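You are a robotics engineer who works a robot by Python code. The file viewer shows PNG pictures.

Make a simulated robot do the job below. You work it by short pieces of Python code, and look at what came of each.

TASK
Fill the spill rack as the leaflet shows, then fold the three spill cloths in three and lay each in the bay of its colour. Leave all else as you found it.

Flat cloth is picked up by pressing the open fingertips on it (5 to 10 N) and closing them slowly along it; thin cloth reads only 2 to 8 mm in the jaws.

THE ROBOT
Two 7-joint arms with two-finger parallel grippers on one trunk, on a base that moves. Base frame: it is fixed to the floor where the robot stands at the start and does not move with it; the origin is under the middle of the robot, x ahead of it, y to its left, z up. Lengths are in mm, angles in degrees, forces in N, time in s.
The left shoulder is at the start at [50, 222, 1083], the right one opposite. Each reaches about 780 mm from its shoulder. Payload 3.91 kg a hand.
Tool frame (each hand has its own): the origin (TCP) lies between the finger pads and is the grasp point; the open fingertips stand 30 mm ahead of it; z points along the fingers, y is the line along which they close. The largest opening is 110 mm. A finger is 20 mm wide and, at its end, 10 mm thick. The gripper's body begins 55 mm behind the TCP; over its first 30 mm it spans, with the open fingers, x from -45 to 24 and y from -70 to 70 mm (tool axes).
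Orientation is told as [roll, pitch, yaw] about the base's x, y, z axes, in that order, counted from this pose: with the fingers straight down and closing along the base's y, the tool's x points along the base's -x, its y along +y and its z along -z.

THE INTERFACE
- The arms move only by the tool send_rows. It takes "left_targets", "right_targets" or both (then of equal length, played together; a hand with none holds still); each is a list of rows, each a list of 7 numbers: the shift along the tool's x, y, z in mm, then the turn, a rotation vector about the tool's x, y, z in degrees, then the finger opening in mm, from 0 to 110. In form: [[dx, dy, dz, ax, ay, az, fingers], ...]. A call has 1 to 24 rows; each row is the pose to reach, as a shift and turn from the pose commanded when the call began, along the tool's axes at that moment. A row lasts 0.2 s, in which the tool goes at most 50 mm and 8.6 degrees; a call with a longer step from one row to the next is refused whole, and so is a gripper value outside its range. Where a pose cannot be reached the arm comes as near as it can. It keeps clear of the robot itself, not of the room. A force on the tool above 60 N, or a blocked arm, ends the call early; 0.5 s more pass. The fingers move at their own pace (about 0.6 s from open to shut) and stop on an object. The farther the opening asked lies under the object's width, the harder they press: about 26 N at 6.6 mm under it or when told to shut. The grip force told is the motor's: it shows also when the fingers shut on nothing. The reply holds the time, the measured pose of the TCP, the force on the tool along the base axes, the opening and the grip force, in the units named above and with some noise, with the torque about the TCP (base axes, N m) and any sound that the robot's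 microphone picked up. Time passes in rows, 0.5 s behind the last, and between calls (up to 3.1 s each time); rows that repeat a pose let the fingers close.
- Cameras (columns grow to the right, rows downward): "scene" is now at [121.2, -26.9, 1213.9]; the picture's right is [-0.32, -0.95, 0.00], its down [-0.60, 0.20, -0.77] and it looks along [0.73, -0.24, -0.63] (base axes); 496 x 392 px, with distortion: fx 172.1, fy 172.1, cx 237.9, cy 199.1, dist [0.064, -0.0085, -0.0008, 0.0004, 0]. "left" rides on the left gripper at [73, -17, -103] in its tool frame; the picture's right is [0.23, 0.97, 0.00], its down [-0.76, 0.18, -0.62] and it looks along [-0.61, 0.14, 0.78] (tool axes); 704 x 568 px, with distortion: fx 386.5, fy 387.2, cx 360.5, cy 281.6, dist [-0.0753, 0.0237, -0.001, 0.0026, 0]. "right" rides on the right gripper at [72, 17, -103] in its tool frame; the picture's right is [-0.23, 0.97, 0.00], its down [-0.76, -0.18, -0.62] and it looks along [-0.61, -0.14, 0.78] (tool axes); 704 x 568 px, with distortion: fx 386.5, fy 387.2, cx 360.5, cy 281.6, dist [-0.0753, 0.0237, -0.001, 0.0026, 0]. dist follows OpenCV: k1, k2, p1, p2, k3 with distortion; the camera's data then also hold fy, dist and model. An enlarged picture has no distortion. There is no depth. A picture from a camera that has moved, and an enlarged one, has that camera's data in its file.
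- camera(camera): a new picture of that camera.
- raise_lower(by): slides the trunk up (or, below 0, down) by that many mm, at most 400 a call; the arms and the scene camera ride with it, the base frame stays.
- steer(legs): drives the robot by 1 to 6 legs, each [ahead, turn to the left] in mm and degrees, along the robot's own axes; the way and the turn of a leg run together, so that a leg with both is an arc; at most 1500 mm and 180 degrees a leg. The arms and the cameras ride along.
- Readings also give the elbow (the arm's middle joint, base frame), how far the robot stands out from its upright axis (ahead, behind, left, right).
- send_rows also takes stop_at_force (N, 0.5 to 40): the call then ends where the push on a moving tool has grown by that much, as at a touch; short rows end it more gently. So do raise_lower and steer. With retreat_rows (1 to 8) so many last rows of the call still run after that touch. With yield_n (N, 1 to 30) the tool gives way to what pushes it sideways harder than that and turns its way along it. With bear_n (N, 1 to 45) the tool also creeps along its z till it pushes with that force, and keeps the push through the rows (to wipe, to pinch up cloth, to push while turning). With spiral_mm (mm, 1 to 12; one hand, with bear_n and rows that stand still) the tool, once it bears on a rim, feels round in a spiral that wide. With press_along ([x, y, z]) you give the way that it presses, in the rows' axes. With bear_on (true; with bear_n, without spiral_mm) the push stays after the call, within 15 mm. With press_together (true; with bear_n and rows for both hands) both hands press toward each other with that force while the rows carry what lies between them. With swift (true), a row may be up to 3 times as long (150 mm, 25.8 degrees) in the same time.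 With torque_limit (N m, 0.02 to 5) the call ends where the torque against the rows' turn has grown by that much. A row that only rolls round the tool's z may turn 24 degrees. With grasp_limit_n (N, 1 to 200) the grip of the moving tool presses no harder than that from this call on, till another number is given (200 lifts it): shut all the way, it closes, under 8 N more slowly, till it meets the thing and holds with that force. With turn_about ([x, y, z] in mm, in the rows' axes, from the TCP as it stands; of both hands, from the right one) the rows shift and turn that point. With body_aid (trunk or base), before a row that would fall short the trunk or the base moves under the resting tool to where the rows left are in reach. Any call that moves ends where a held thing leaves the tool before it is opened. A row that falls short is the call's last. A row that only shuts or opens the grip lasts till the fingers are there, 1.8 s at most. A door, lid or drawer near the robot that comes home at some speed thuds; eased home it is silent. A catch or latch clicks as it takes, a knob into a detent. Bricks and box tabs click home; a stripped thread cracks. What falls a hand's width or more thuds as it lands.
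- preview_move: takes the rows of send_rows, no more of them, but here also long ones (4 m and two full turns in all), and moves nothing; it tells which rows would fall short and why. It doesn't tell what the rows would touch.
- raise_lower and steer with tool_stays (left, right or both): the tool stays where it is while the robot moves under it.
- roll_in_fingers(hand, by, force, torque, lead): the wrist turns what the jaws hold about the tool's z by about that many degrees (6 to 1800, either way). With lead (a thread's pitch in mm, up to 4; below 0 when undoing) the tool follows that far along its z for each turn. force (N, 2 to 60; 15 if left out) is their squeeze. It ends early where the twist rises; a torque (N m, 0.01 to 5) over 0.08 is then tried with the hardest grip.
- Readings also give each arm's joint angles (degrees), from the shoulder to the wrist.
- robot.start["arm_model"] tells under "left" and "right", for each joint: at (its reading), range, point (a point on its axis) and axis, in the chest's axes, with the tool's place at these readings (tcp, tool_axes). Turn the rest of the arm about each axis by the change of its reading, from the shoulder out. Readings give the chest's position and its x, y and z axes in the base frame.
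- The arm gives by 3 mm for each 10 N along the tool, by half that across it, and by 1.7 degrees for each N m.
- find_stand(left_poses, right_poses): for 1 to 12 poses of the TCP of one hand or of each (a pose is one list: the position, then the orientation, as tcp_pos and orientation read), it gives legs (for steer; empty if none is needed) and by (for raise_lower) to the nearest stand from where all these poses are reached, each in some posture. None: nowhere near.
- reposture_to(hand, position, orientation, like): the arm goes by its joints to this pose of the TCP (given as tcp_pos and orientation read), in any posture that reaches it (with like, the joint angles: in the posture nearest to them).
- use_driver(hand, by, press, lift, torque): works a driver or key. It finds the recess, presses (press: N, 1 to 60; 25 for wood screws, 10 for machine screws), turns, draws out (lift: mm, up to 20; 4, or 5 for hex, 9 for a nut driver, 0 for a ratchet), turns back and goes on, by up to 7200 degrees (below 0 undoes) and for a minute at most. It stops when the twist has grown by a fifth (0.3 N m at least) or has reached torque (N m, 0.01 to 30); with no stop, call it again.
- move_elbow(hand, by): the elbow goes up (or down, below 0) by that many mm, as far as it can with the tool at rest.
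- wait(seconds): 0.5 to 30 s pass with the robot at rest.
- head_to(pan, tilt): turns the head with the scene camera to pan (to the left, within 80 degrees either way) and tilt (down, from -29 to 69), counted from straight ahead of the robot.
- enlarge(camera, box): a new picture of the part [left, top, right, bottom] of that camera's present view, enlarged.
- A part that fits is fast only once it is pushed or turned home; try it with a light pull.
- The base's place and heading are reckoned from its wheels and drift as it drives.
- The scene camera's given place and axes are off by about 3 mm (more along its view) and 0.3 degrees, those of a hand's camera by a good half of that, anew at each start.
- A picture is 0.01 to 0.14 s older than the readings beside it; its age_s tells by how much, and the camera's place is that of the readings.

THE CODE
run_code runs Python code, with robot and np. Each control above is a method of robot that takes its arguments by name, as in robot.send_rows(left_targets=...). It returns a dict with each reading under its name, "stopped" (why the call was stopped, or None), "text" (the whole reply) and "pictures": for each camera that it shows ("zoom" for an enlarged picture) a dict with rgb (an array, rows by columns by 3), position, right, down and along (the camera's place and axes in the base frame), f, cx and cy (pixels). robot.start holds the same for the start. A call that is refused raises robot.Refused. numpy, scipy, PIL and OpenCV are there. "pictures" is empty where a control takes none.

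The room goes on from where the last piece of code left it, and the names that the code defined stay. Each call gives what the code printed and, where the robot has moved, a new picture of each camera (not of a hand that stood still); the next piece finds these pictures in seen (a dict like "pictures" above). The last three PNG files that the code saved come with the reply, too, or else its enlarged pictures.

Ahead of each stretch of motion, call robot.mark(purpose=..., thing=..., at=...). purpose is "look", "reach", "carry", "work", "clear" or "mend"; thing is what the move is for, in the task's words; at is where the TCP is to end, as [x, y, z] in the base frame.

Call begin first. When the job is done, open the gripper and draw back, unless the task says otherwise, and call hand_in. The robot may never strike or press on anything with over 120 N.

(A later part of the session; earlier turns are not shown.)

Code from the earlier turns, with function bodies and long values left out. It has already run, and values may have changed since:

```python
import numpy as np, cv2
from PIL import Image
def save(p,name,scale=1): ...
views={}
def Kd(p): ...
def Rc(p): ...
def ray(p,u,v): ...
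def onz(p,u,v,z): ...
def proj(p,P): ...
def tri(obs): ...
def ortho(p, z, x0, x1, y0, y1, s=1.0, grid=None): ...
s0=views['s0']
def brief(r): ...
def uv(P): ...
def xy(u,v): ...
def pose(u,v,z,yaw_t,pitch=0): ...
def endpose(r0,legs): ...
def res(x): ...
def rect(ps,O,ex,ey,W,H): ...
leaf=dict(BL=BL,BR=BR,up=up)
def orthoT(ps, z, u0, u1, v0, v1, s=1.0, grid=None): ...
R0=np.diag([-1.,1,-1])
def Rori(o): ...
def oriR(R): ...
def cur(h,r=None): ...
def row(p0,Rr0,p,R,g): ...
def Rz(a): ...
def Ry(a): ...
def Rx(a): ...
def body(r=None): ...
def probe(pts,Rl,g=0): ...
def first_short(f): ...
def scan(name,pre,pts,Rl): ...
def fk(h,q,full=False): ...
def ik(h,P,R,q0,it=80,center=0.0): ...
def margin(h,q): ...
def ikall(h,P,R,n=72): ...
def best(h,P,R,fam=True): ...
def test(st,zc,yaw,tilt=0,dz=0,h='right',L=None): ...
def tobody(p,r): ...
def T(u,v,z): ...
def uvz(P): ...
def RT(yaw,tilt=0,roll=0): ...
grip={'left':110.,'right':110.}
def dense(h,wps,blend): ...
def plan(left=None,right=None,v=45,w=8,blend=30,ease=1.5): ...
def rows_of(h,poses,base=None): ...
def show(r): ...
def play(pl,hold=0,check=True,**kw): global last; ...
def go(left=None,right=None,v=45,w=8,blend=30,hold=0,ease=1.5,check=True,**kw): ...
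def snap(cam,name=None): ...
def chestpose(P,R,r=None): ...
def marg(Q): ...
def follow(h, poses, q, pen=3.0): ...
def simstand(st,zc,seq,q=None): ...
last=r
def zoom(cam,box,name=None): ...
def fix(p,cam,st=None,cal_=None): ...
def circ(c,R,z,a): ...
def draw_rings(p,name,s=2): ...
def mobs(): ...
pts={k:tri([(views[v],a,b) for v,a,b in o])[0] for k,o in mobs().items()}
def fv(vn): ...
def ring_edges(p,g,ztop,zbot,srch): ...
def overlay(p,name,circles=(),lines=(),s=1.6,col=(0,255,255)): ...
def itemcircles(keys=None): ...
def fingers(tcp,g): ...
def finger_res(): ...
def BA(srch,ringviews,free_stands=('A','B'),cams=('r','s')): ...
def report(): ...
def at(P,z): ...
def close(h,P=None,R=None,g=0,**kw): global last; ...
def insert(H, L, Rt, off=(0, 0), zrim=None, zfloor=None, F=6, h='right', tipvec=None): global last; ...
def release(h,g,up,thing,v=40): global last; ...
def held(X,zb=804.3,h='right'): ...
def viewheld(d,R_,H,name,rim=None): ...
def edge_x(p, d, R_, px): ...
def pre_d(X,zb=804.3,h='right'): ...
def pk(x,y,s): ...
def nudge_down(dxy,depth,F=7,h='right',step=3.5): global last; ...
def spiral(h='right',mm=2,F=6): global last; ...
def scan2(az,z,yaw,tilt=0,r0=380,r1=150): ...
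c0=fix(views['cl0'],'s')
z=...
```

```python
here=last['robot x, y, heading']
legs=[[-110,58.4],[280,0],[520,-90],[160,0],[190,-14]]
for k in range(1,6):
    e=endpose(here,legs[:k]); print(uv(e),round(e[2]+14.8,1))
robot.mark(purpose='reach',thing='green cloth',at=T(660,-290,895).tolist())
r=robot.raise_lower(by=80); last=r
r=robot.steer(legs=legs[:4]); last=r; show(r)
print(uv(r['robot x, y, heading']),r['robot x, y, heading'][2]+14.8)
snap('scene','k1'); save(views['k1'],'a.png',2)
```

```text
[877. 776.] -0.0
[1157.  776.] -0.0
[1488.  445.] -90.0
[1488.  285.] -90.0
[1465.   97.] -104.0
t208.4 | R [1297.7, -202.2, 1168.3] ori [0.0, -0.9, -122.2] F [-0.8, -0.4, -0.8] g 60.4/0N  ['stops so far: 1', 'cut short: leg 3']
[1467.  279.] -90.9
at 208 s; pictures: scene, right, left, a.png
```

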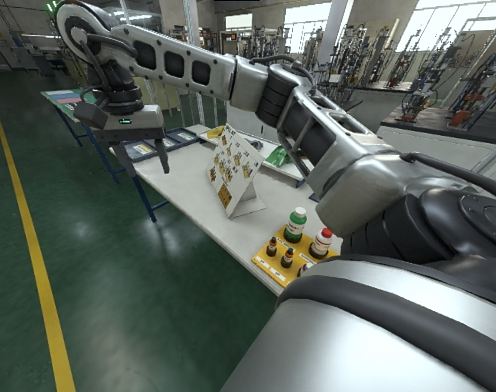

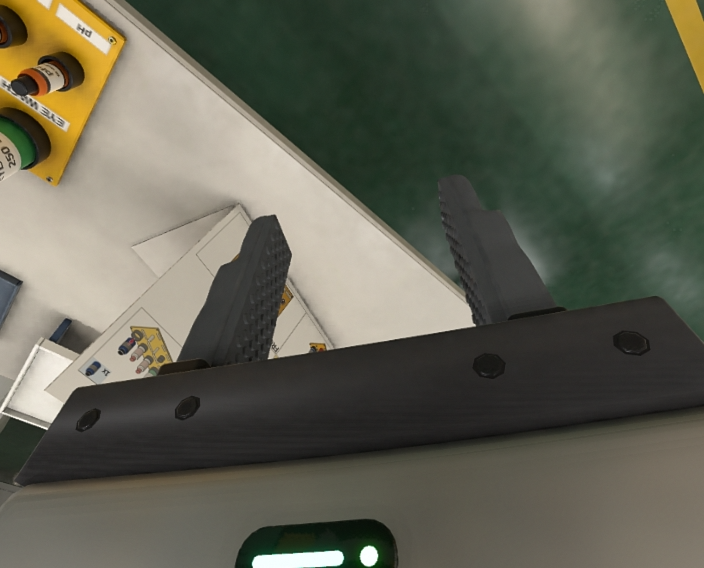

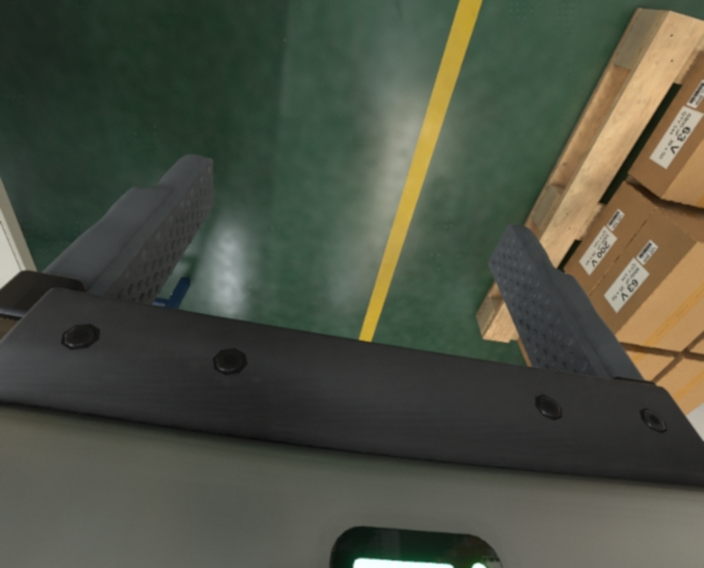

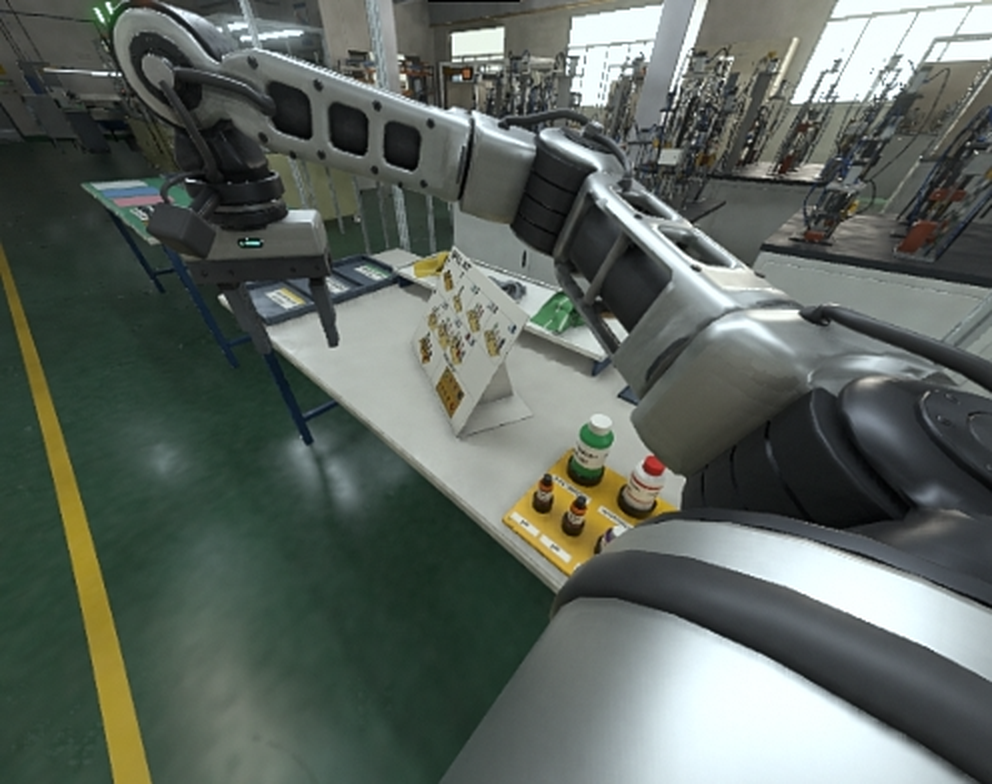

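```python
kr=fix(snap('right','k1r'),'r'); ks=fix(views['k1'],'s')
print('FL',uvz(onz(kr,111,40,810.3)),uvz(pts['FL']),'FR',uvz(onz(kr,52,180,809.4)),uvz(pts['FR']))
print('edge',[uvz(onz(kr,a,b,801)) for a,b in [(105,0),(300,160),(462,290)]],[uvz(onz(ks,a/2,b/2,801)) for a,b in [(555,588),(400,453),(272,343)]])
X,e=tri([(kr,46,393),(ks,531/2,315/2)]); print('leaflet top right',uvz(X),e)
X,e=tri([(kr,240,205),(ks,459/2,436/2)]); print('leaflet bottom right',uvz(X),e)
print('top left',uvz(onz(ks,456/2,244/2,1066)),'bottom left',uvz(onz(ks,413/2,348/2,803)),'back right',uvz(onz(kr,133,244,803)))
z=zoom('scene',[235,120,318,186],'k1z'); save(z,'a.png',2)
```

```text
FL [1132.1    0.   810.3] [1146.5   -3.2  810.3] FR [920.   -6.9 809.4] [933.7  -9.1 809.4]
edge [array([1158. ,   22.4,  801. ]), array([1164.8, -230.6,  801. ]), array([1179.4, -554.4,  801. ])] [array([1167.9,  118.7,  801. ]), array([1175. , -258.9,  801. ]), array([1181.9, -874.9,  801. ])]
leaflet top right [ 916.8 -150.5 1061.4] [2.0, 2.0]
leaflet bottom right [1050.7 -213.2  790.7] [1.0, 1.0]
top left [ 747.7 -530.4 1066. ] bottom left [ 906.5 -560.6  803. ] back right [ 892.9 -131.   803. ]
at 208 s; pictures: a.png
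```

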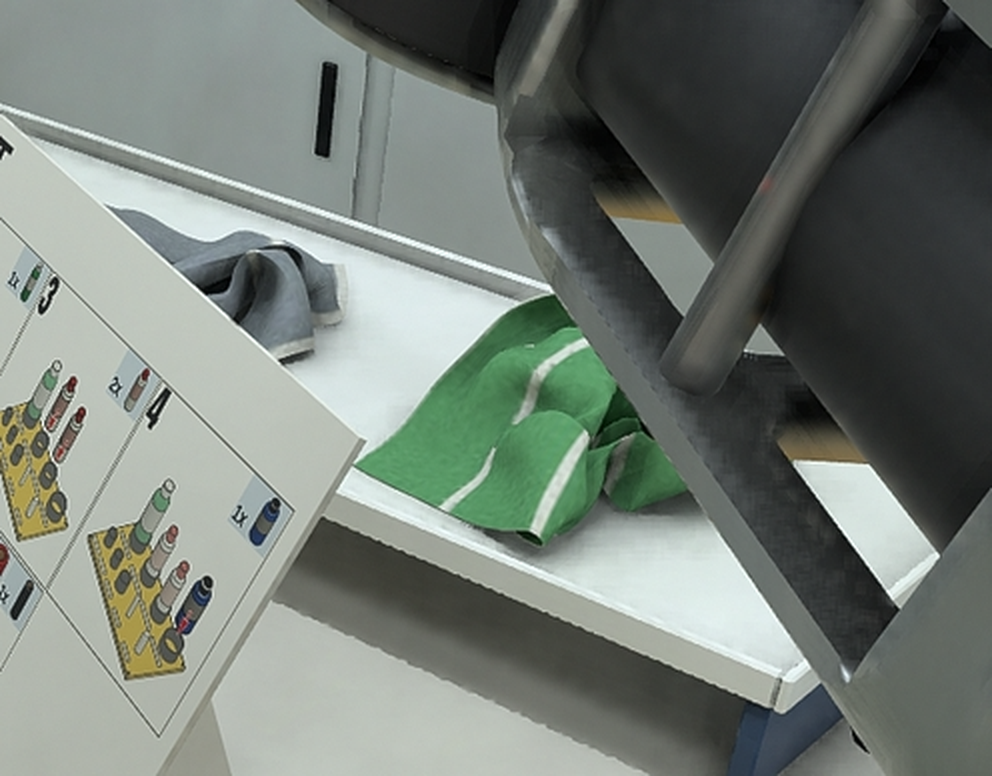

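```python
kz=fix(views['k1z'],'s')
for z_ in (864,875,890): print(z_,uvz(onz(kz,*pk(354,469,2),z_)))
c0s=fix(views['cl0'],'s',np.array([*xy(-14,3),0]))
X,e=tri([(kz,*pk(354,469,2)),(c0s,*pk(387,421,2))]); print('corner',uvz(X),e)
X,e=tri([(kz,*pk(779,678,2)),(c0s,*pk(470,611,2))]); print('shelf',uvz(X),e)
here=last['robot x, y, heading']; legs=[[130,-6.3],[410,0]]
e=endpose(here,legs); print(uv(e),e[2]+14.8)
r=robot.steer(legs=legs); last=r; show(r)
print(uv(r['robot x, y, heading']),r['robot x, y, heading'][2]+14.8)
snap('scene','k2'); save(views['k2'],'a.png',2)
```

```text
864 [ 626.6 -355.8  864. ]
875 [ 644.  -343.8  875. ]
890 [ 667.9 -327.3  890. ]
corner [ 626.  -356.2  865.4] [1.6, 1.6]
shelf [ 662.9 -103.   874.3] [0.6, 0.6]
[1407. -257.] -97.2
t211.9 | R [1194.4, -714.7, 1170.0] ori [0.1, -0.9, -128.2] F [0.1, 0.6, -0.1] g 60.4/0N  ['stops so far: 1']
[1414. -251.] -97.0
at 212 s; pictures: scene, right, left, a.png
```

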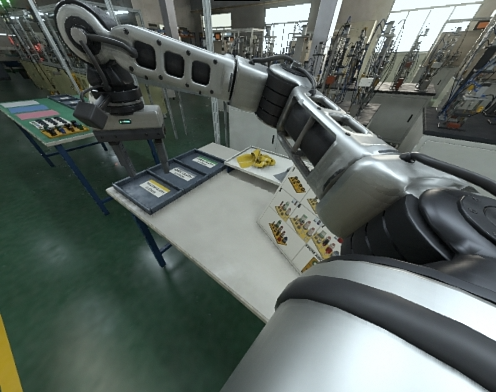

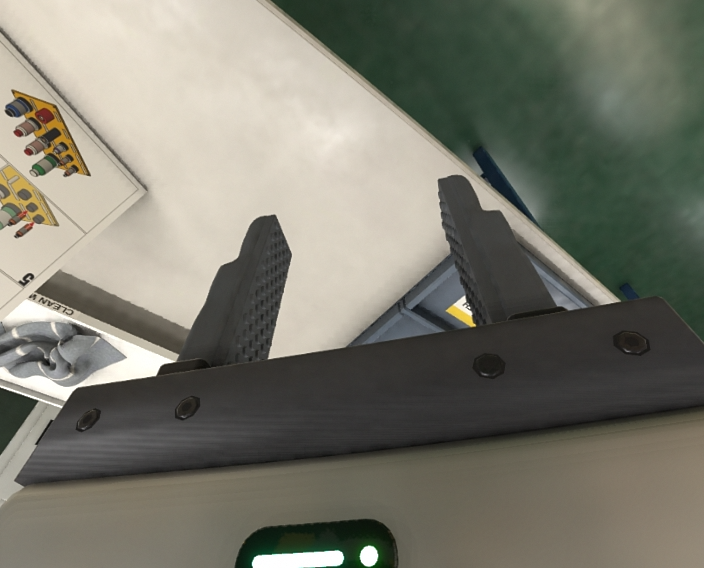

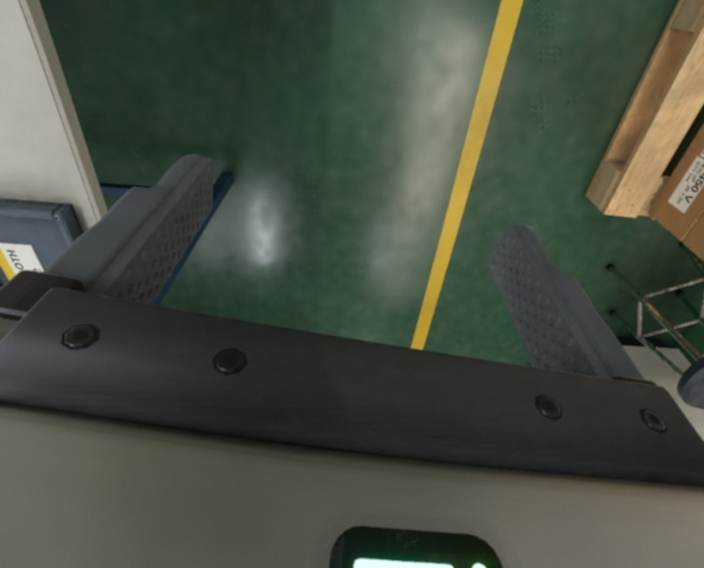

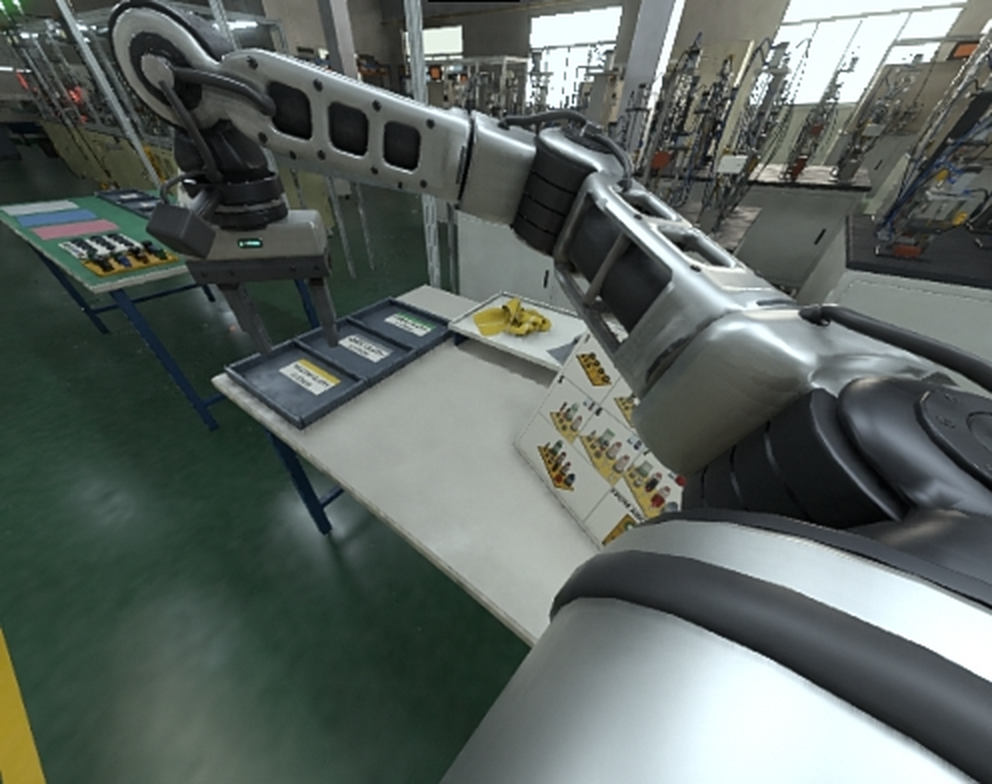

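```python
kr=fix(snap('right','k2r'),'r'); ks=fix(views['k2'],'s')
X,e=tri([(kr,147,190),(ks,512/2,443/2)]); print('leaflet bottom left',uvz(X),e)
print('BL on table',uvz(onz(kr,147,190,802)),uvz(onz(ks,512/2,443/2,802)),'TL',uvz(onz(ks,583/2,334/2,1062)))
print('edge',[uvz(onz(kr,a,b,800)) for a,b in [(258,0),(440,155),(615,303)]],[uvz(onz(ks,a/2,b/2,800)) for a,b in [(535,638),(350,487),(211,378)]])
zoom('scene',[105,135,235,225],'k2b'); zoom('scene',[215,135,298,201],'k2y'); zoom('right',[0,250,190,400],'k2g')
save(views['k2b'],'a.png',2); save(views['k2y'],'b.png',2)
Image.fromarray(orthoT([ks,fix(views['k2b'],'s')],800,500,1250,-1400,-400,1.2,100)).save('c.png')
```

```text
leaflet bottom left [ 902.1 -589.1  809. ] [0.4, 0.4]
BL on table [ 897.3 -588.   802. ] [ 896.  -592.3  802. ] TL [ 827.6 -518.9 1062. ]
edge [array([1172.5, -600.4,  800. ]), array([1173.3, -861.8,  800. ]), array([ 1185.5, -1283.9,   800. ])] [array([1167.8, -374.8,  800. ]), array([1177.7, -771.6,  800. ]), array([ 1188.5, -1328.5,   800. ])]
at 212 s; pictures: a.png, b.png, c.png
```

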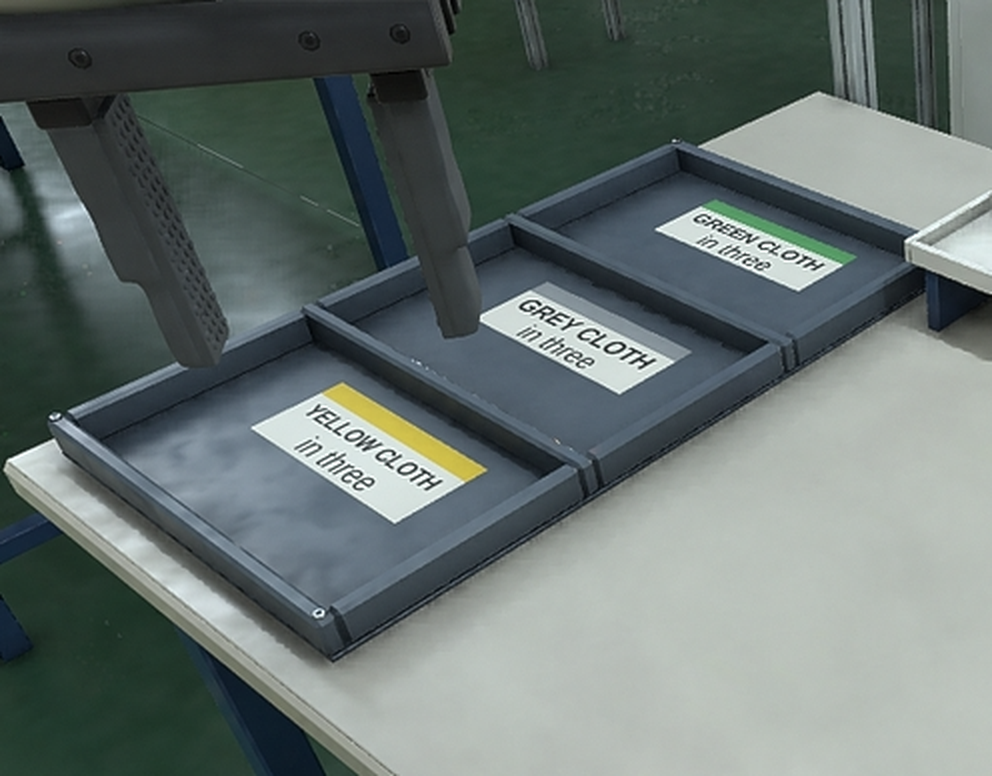

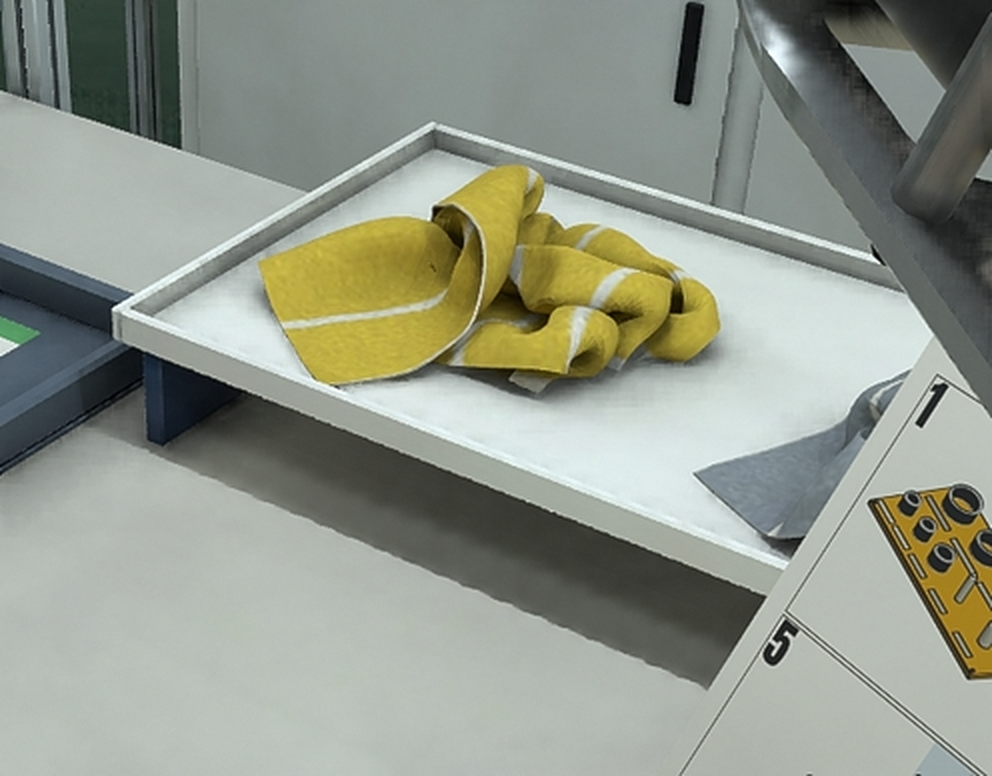

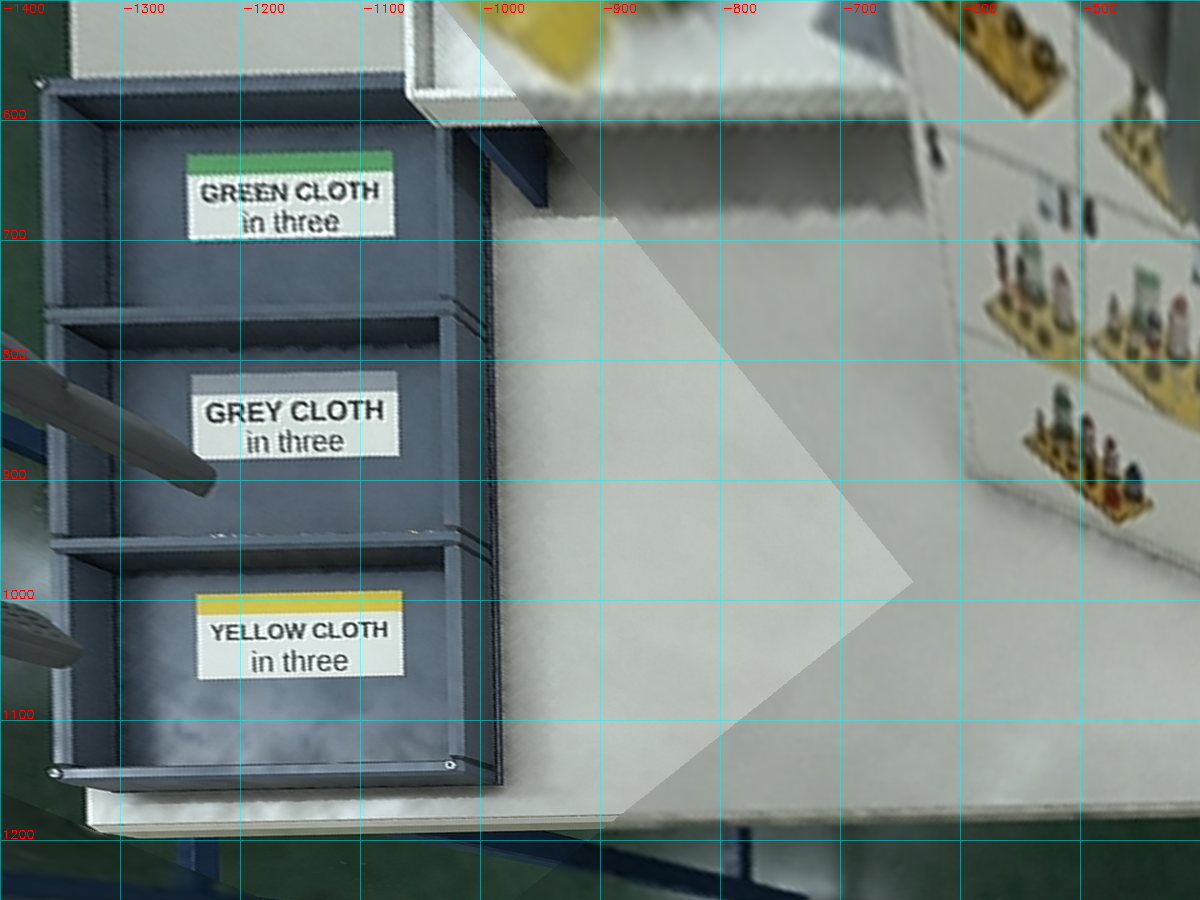

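```python
from scipy.spatial import cKDTree
def set_obstacles(du=0,dv=0):
    global OBS,OBST
    BL=T(897+du,-589+dv,802); BR=T(1053+du,-210+dv,802); up=T(-136,57,261); bk=T(-158,70,0)
    a,b=np.meshgrid(np.linspace(0,1,45),np.linspace(0,1,32)); a=a.ravel()[:,None]; b=b.ravel()[:,None]
    L=[BL+a*(BR-BL)+b*up]
    for s in (0.2,0.8): L.append(BL+s*(BR-BL)+b*(1-a)*up*0.7+a*bk*0.9)
    OBS={'leaflet':np.vstack(L)}
    uu,vv=np.meshgrid(np.arange(400,681,10.),np.arange(-965,-100,10.)); OBS['shelf']=np.array([T(u+du,v+dv,875 if (u>670 or v<-960) else 863) for u,v in zip(uu.ravel(),vv.ravel())])
    OBS['bays']=np.array([T(u+du,v+dv,832) for u in np.arange(600,1156,8.) for v in (-990,-1308)]+[T(u+du,v+dv,832) for u in (600,783,968,1152) for v in np.arange(-1308,-990,8.)])
    OBS['eye']=np.array([T(955+du,40+dv,z) for z in range(810,950,10)])
    OBST={k:cKDTree(v) for k,v in OBS.items()}
set_obstacles()
def arm_spheres(h,P,R,E,r=None,C=None,hd=None):
    r=r or last; C=np.array(r['chest position']) if C is None else C; Rb=Rz(r['robot x, y, heading'][2] if hd is None else hd); sg=1 if h=='left' else -1
    S=C+Rb@np.array([50,sg*222.2,0]); W=P-190*R[:,2]; L=[]
    for s in np.linspace(0,1,7): L.append((S+(E-S)*s,58,'upper')); L.append((E+(W-E)*s,58 if s<.3 else 45,'fore'))
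    L+=[(W,58,'wrist'),(P-140*R[:,2],48,'wrist'),(P+R@np.array([76,-sg*17,-106]),33,'cam')]
    for y in (-45,0,45):
        for z in (-80,-100): L.append((P+R@np.array([-10,y,z]),40,'body'))
    return L
def clear(h,P,R,E,**kw):
    L=arm_spheres(h,P,R,E,**kw); c=np.array([l[0] for l in L]); rad=np.array([l[1] for l in L]); out=[]
    for k,t in OBST.items():
        dd=t.query(c)[0]-rad; i=dd.argmin(); out.append((round(dd[i]),k,L[i][2]))
    return min(out)
def check(pl,verbose=True):
    res={}
    for h,poses in pl.items():
        o=follow(h,[chestpose(P,R) for P,R,g in poses],last[h+'_joint angles'])
        C=np.array(last['chest position']); Rb=Rz(last['robot x, y, heading'][2])
        cl=[clear(h,P,R,C+Rb@x[2]) if x[2] is not None else (-99,'unreachable','') for (P,R,g),x in zip(poses,o)]
        i=int(np.argmin([c[0] for c in cl])); res[h]=cl[i][0]
        if verbose: print(h,'rows',len(poses),'clear',cl[i],'row',i+1,'margin',round(min(x[0] for x in o)),'end q',o[-1][1].round().tolist(),'elbow',None if o[-1][2] is None else uvz(C+Rb@o[-1][2]))
    return res
for tilt in (8,15):
    pl=plan(right=[(T(900,-580,1160),RT(-145,3),45),(T(650,-370,1150),RT(-165,tilt),45),(T(620,-345,1000),RT(-165,tilt),45),(T(615,-340,893),RT(-165,tilt),45)],blend=[100,60,10]); check(pl)
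```

```text
right rows 22 clear (66, 'leaflet', 'fore') row 22 margin -1 end q [41.0, 89.0, -90.0, 38.0, -49.0, 54.0, -173.0] elbow [ 888.5 -253.9 1205.9]
right rows 22 clear (67, 'shelf', 'body') row 22 margin 4 end q [80.0, 95.0, -123.0, 50.0, -63.0, 44.0, -163.0] elbow [ 891.5 -222.6 1217.7]
at 212 s; pictures: none, as the robot has not moved
```

```python
robot.mark(purpose='reach',thing='green cloth',at=T(615,-340,893).tolist())
pl=plan(right=[(T(900,-580,1160),RT(-150,3),45),(T(640,-365,1150),RT(-180,12),45),(T(600,-335,1010),RT(-180,12),45)],blend=[100,70]); check(pl)
r=play(pl); print(r['right_joint angles'],uvz(r['right_elbow']),clear('right',*cur('right'),np.array(r['right_elbow'])))
p=snap('right','G1'); z=zoom('right',[150,0,570,340],'G1z'); save(z,'a.png',1.6)
Image.fromarray(orthoT([fix(p,'r')],865,400,720,-520,-150,3,50)).save('b.png')
```

```text
right rows 19 clear (85, 'leaflet', 'fore') row 19 margin 3 end q [111.0, 101.0, -110.0, 48.0, -100.0, 78.0, -148.0] elbow [ 896.1 -203.1 1206.3]
t216.2 | R [597.6, -339.8, 1009.7] ori [0.1, -12.1, 180.0] F [-0.4, 0.1, -0.8] g 45.4/0N  ["right joints allow a turn about the tool's z of: [320.0, -20.0]", 'stops so far: 1']
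[99.6, 100.0, -102.9, 46.8, -95.0, 75.9, -148.9] [ 895.  -212.1 1216.1] (95, 'leaflet', 'fore')
at 216 s; pictures: scene, right, a.png, b.png
```

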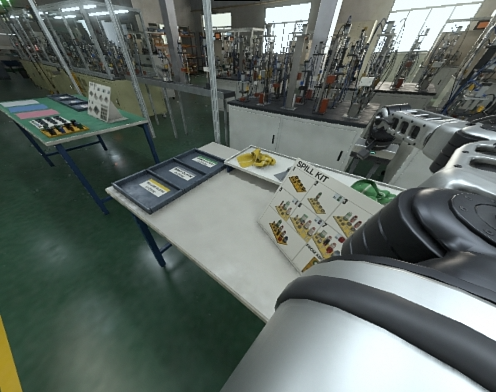

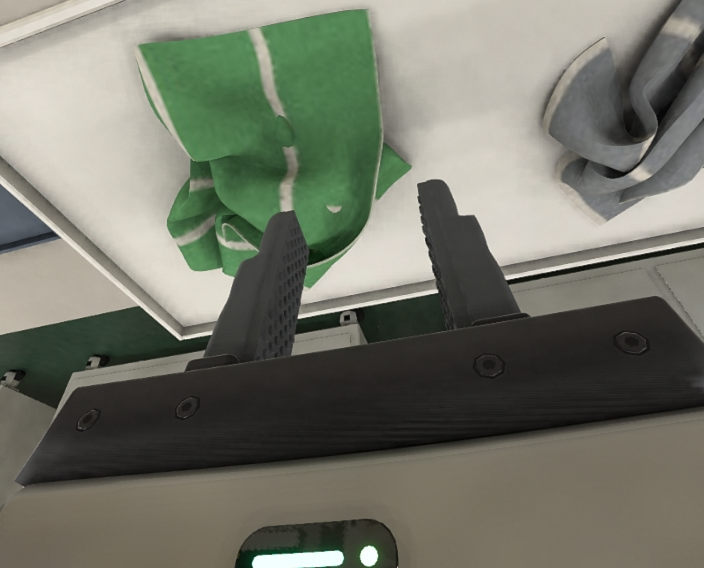

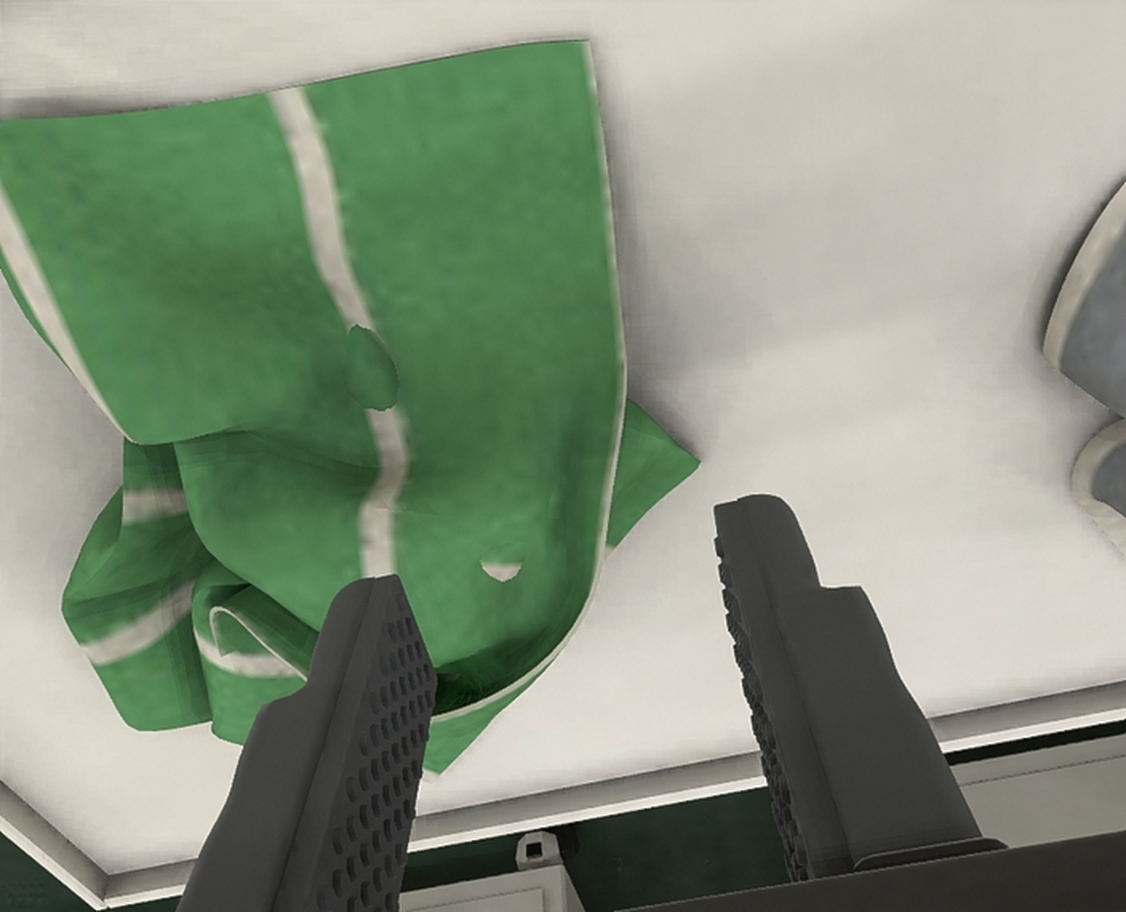

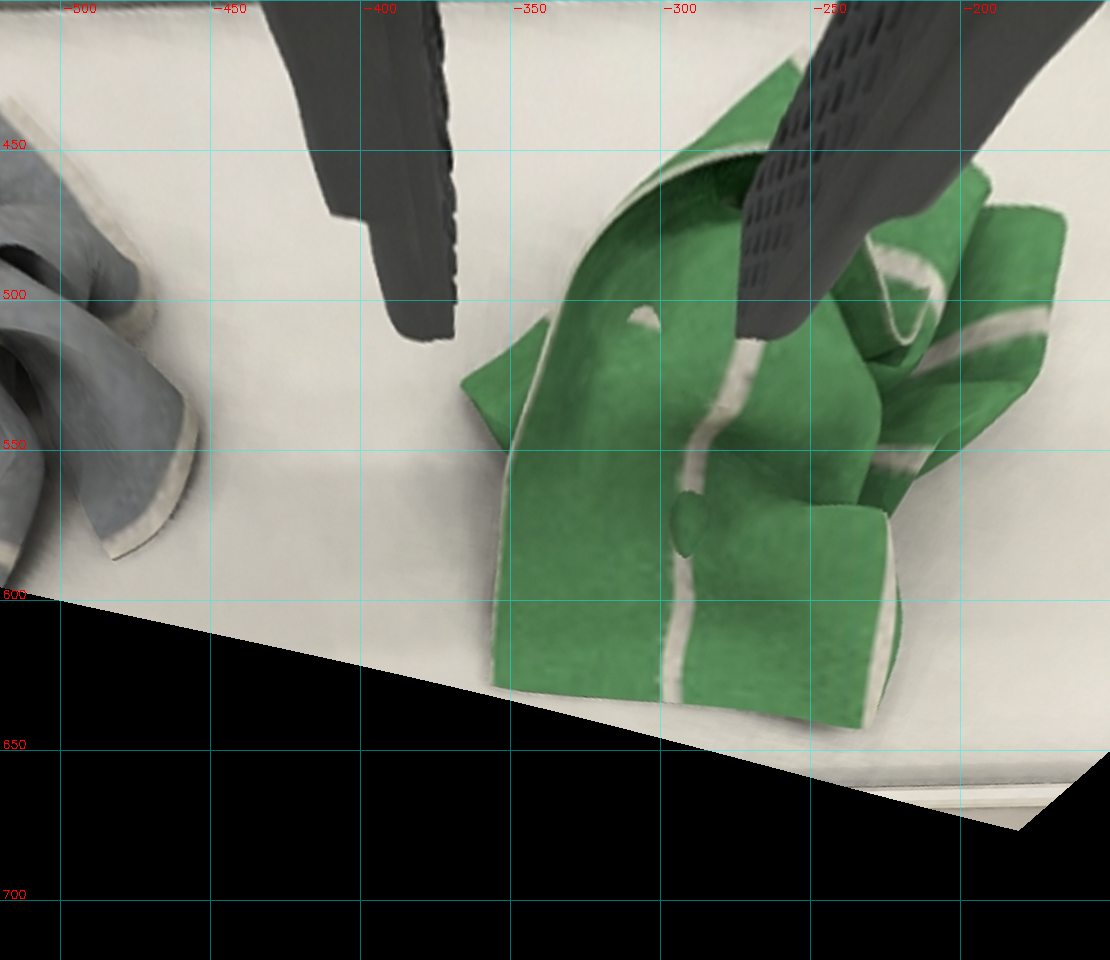

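```python
def tcp_for(tip,R):
    # TCP so that the lowest line of the fingertips is at tip
    sx=10*np.sign(-R[2,0]) if abs(R[2,0])>0.04 else 0
    return np.array(tip)-R@np.array([sx,0,30.])
def pinch(hands,F=7,pre=4,step=7,post=2):
    global last
    hands=[hands] if isinstance(hands,str) else hands
    n=int(np.ceil(max(grip[h] for h in hands)/step)); args={}
    for h in hands:
        gs=[grip[h]]*pre+list(np.linspace(grip[h],0,n+1)[1:])+[0]*post
        args[h+'_targets']=[[0,0,0,0,0,0,float(g)] for g in gs]
    dn=(cur(hands[0])[1].T@np.array([0,0,-1.])).tolist()
    r=robot.send_rows(**args,bear_n=F,press_along=dn); last=r
    for h in hands: grip[h]=0
    show(r); return r
Rg=RT(-180,12); P=tcp_for(T(613,-327,863+6),Rg)
pl=plan(right=[(P,Rg,40)],v=35); check(pl); r=play(pl)
p=snap('right','G2'); save(p,'a.png',1.4)
print(clear('right',*cur('right'),np.array(r['right_elbow'])))
r=pinch('right')
p=zoom('right',[210,120,510,362],'G3'); save(p,'b.png',1.4)
```

```text
right rows 5 clear (70, 'leaflet', 'fore') row 5 margin 13 end q [95.0, 95.0, -134.0, 45.0, -66.0, 52.0, -151.0] elbow [ 891.4 -229.5 1209.1]
t217.7 | R [609.6, -323.4, 901.5] ori [0.0, -12.2, 180.0] F [0.4, -0.9, 0.0] g 39.6/0N  ["right joints allow a turn about the tool's z of: [320.0, -20.0]", 'stops so far: 1']
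(71, 'leaflet', 'fore')
t226.1 | R [608.1, -325.1, 897.9] ori [-0.3, -11.9, -179.9] F [0.6, 0.6, 7.0] g 5.6/3N  ["right joints allow a turn about the tool's z of: [320.0, -20.0]", 'stops so far: 1']
at 226 s; pictures: scene, right, a.png, b.png
```

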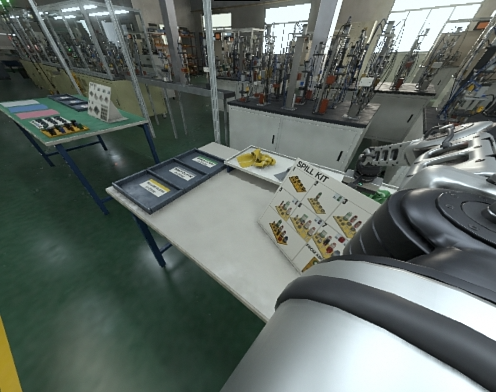

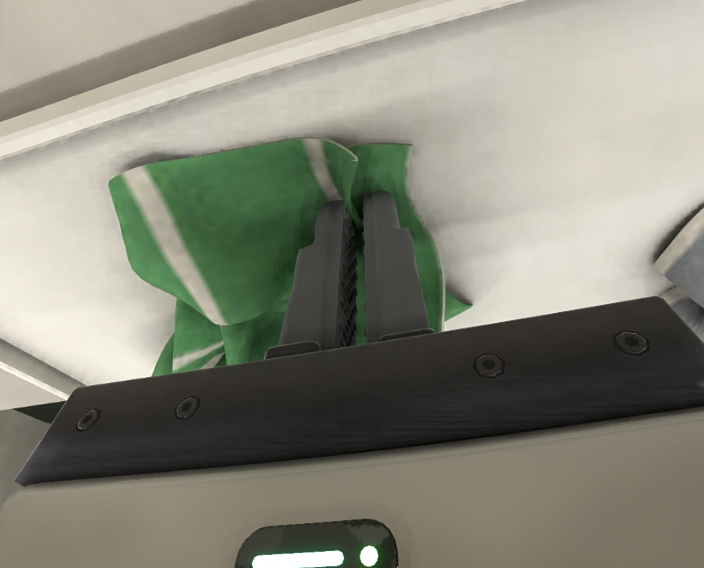

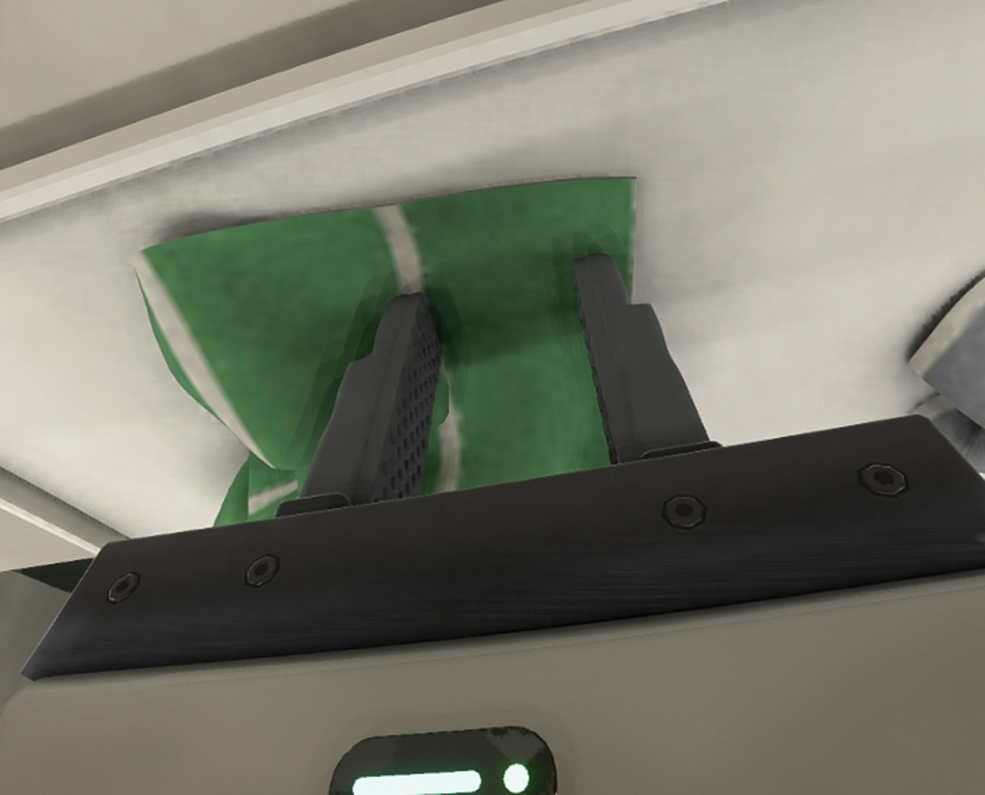

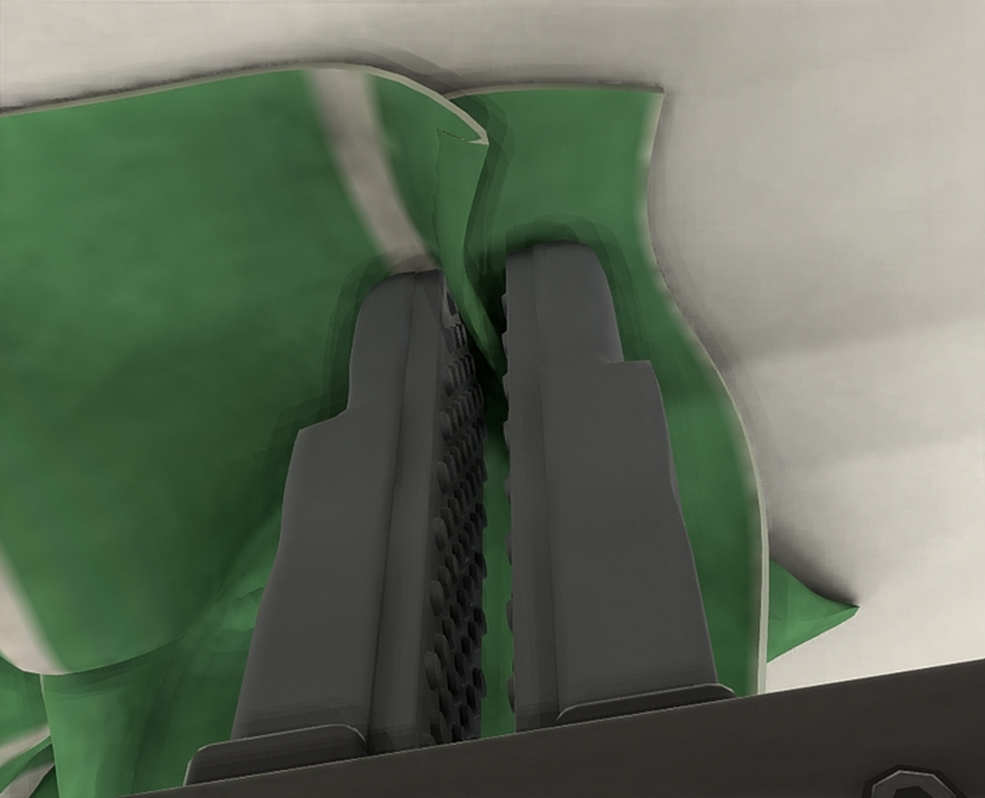

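```python
robot.mark(purpose='carry',thing='green cloth',at=T(900,-800,1250).tolist())
P,R=cur('right')
pl=plan(right=[(P+[0,0,110],R,0)],v=25); pl['right']=[(P,R,0)]+pl['right']
r=play(pl)
p=snap('right','G4'); save(p,'a.png',1.4)
```

```text
t228.1 | R [610.0, -322.9, 1008.0] ori [-0.3, -11.9, -179.9] F [0.1, 0.1, -0.1] g 2.4/26N  ["right joints allow a turn about the tool's z of: [310.0, -20.0]", 'stops so far: 1']
at 228 s; pictures: scene, right, a.png
```

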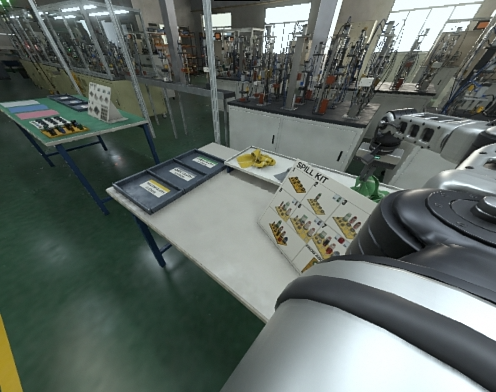

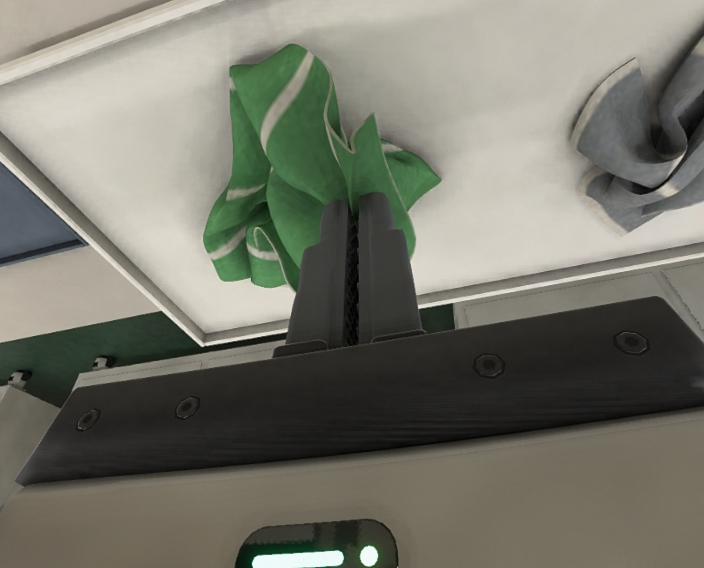

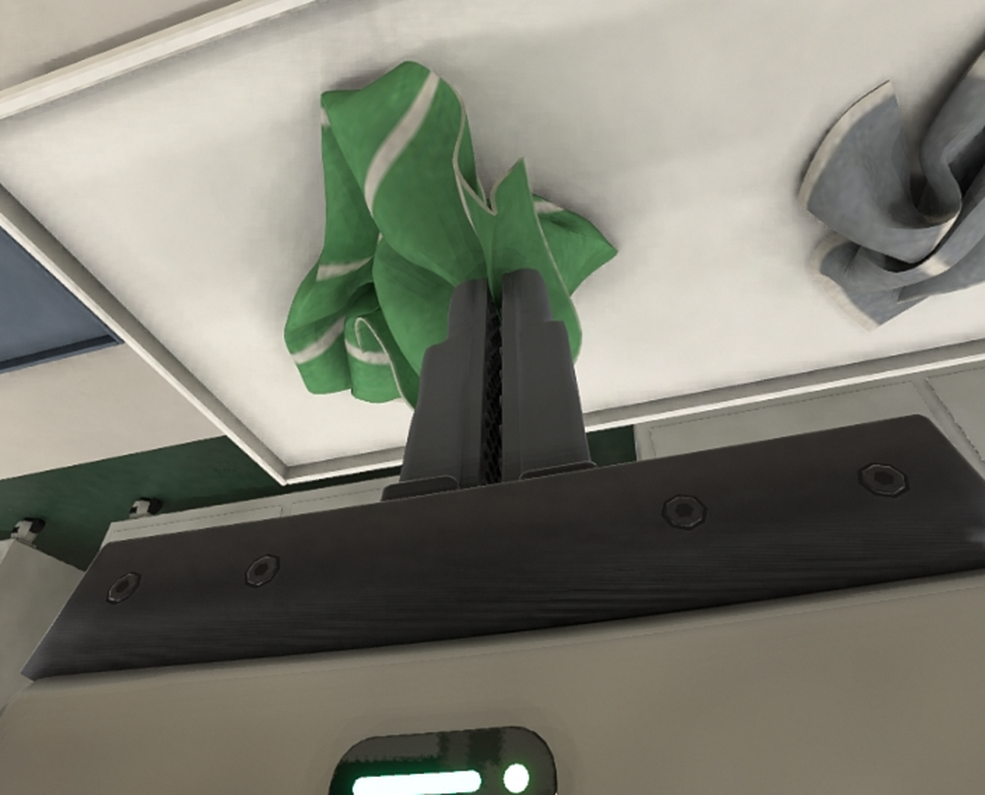

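```python
pl=plan(right=[(T(605,-330,1180),RT(-178,28),0),(T(590,-400,1370),RT(-170,55),0)],v=40,blend=80); check(pl)
r=play(pl); print(r['right_joint angles'],uvz(r['right_elbow']))
p=snap('scene','G5'); save(p,'a.png',2.4)
```

```text
right rows 11 clear (98, 'leaflet', 'cam') row 1 margin 5 end q [93.0, 84.0, -26.0, 64.0, -159.0, 94.0, -165.0] elbow [ 887.7 -278.6 1247.5]
t231.0 | R [589.8, -398.3, 1368.6] ori [0.3, -54.9, -170.4] F [0.4, -0.2, -0.3] g 2.4/26N  ["right joints allow a turn about the tool's z of: [340.0, 0.0]", 'stops so far: 1']
[90.6, 84.3, -23.2, 64.0, -158.7, 94.2, -164.8] [ 888.9 -276.9 1244.8]
at 232 s; pictures: scene, right, a.png
```

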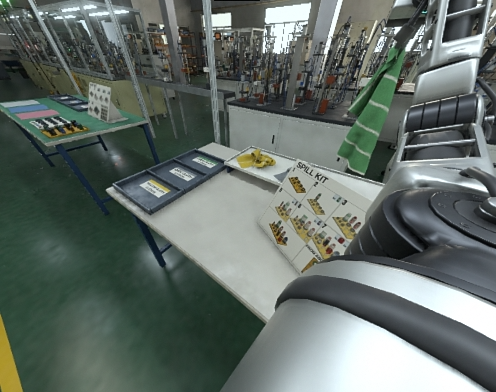

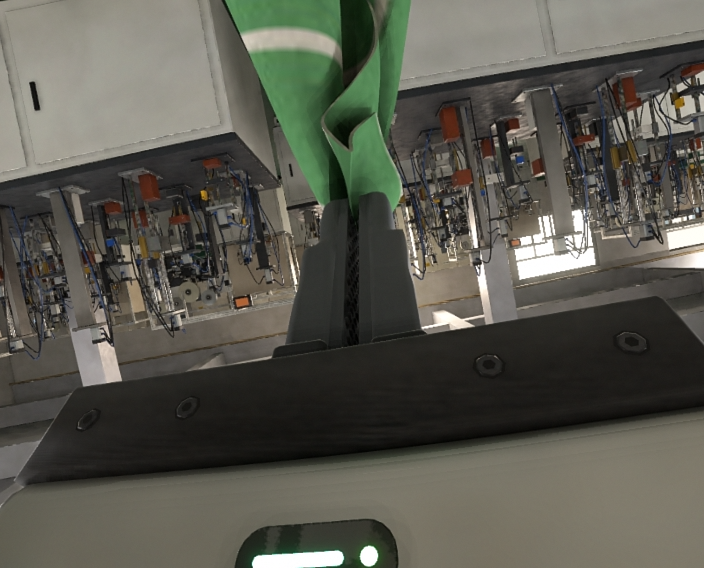

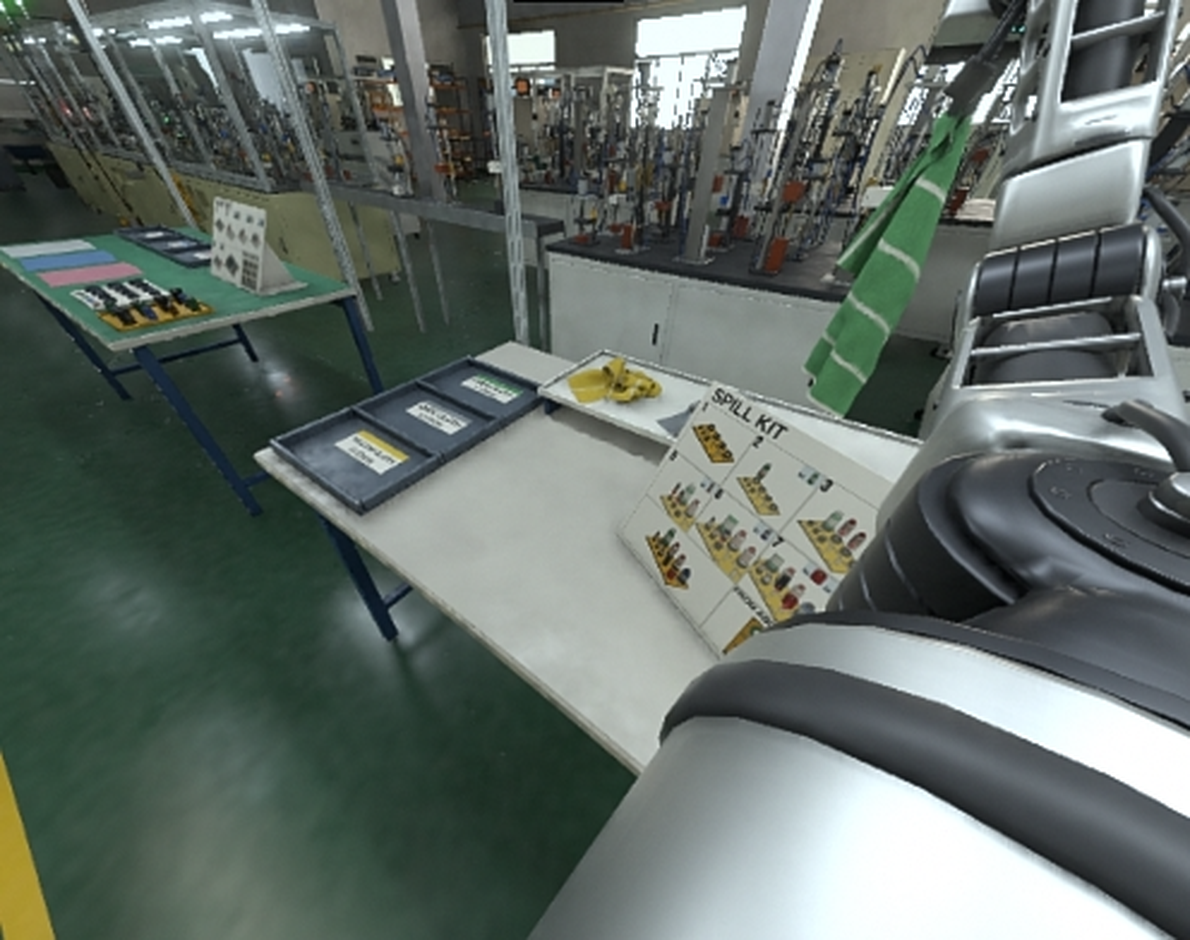

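```python
z=zoom('scene',[290,35,450,185],'G5z'); save(z,'a.png',2.4)
def onvplane(p,a,b,P0):
    o=np.array(p['position']); n=P0-o; n[2]=0; n/=np.linalg.norm(n); d=ray(p,a,b); return o+d*((P0-o)@n)/(d@n)
P,R=cur('right'); tip=P+R[:,2]*30; ps=fix(views['G5'],'s'); print(uvz(tip))
for a,b in [(955,115),(930,187),(900,255),(872,315),(845,365),(843,416),(808,388),(836,275)]: print(uvz(onvplane(ps,a/2.4,b/2.4,tip)))
```

```text
[ 565.6 -402.5 1351.4]
[ 565.9 -406.2 1343.8]
[ 565.2 -396.8 1280. ]
[ 564.9 -393.2 1207.6]
[ 564.8 -391.4 1130.3]
[ 565.  -394.5 1052.1]
[ 562.7 -364.1  967.7]
[ 567.7 -430.1 1001.4]
[ 569.7 -456.1 1175.9]
at 235 s; pictures: a.png
```

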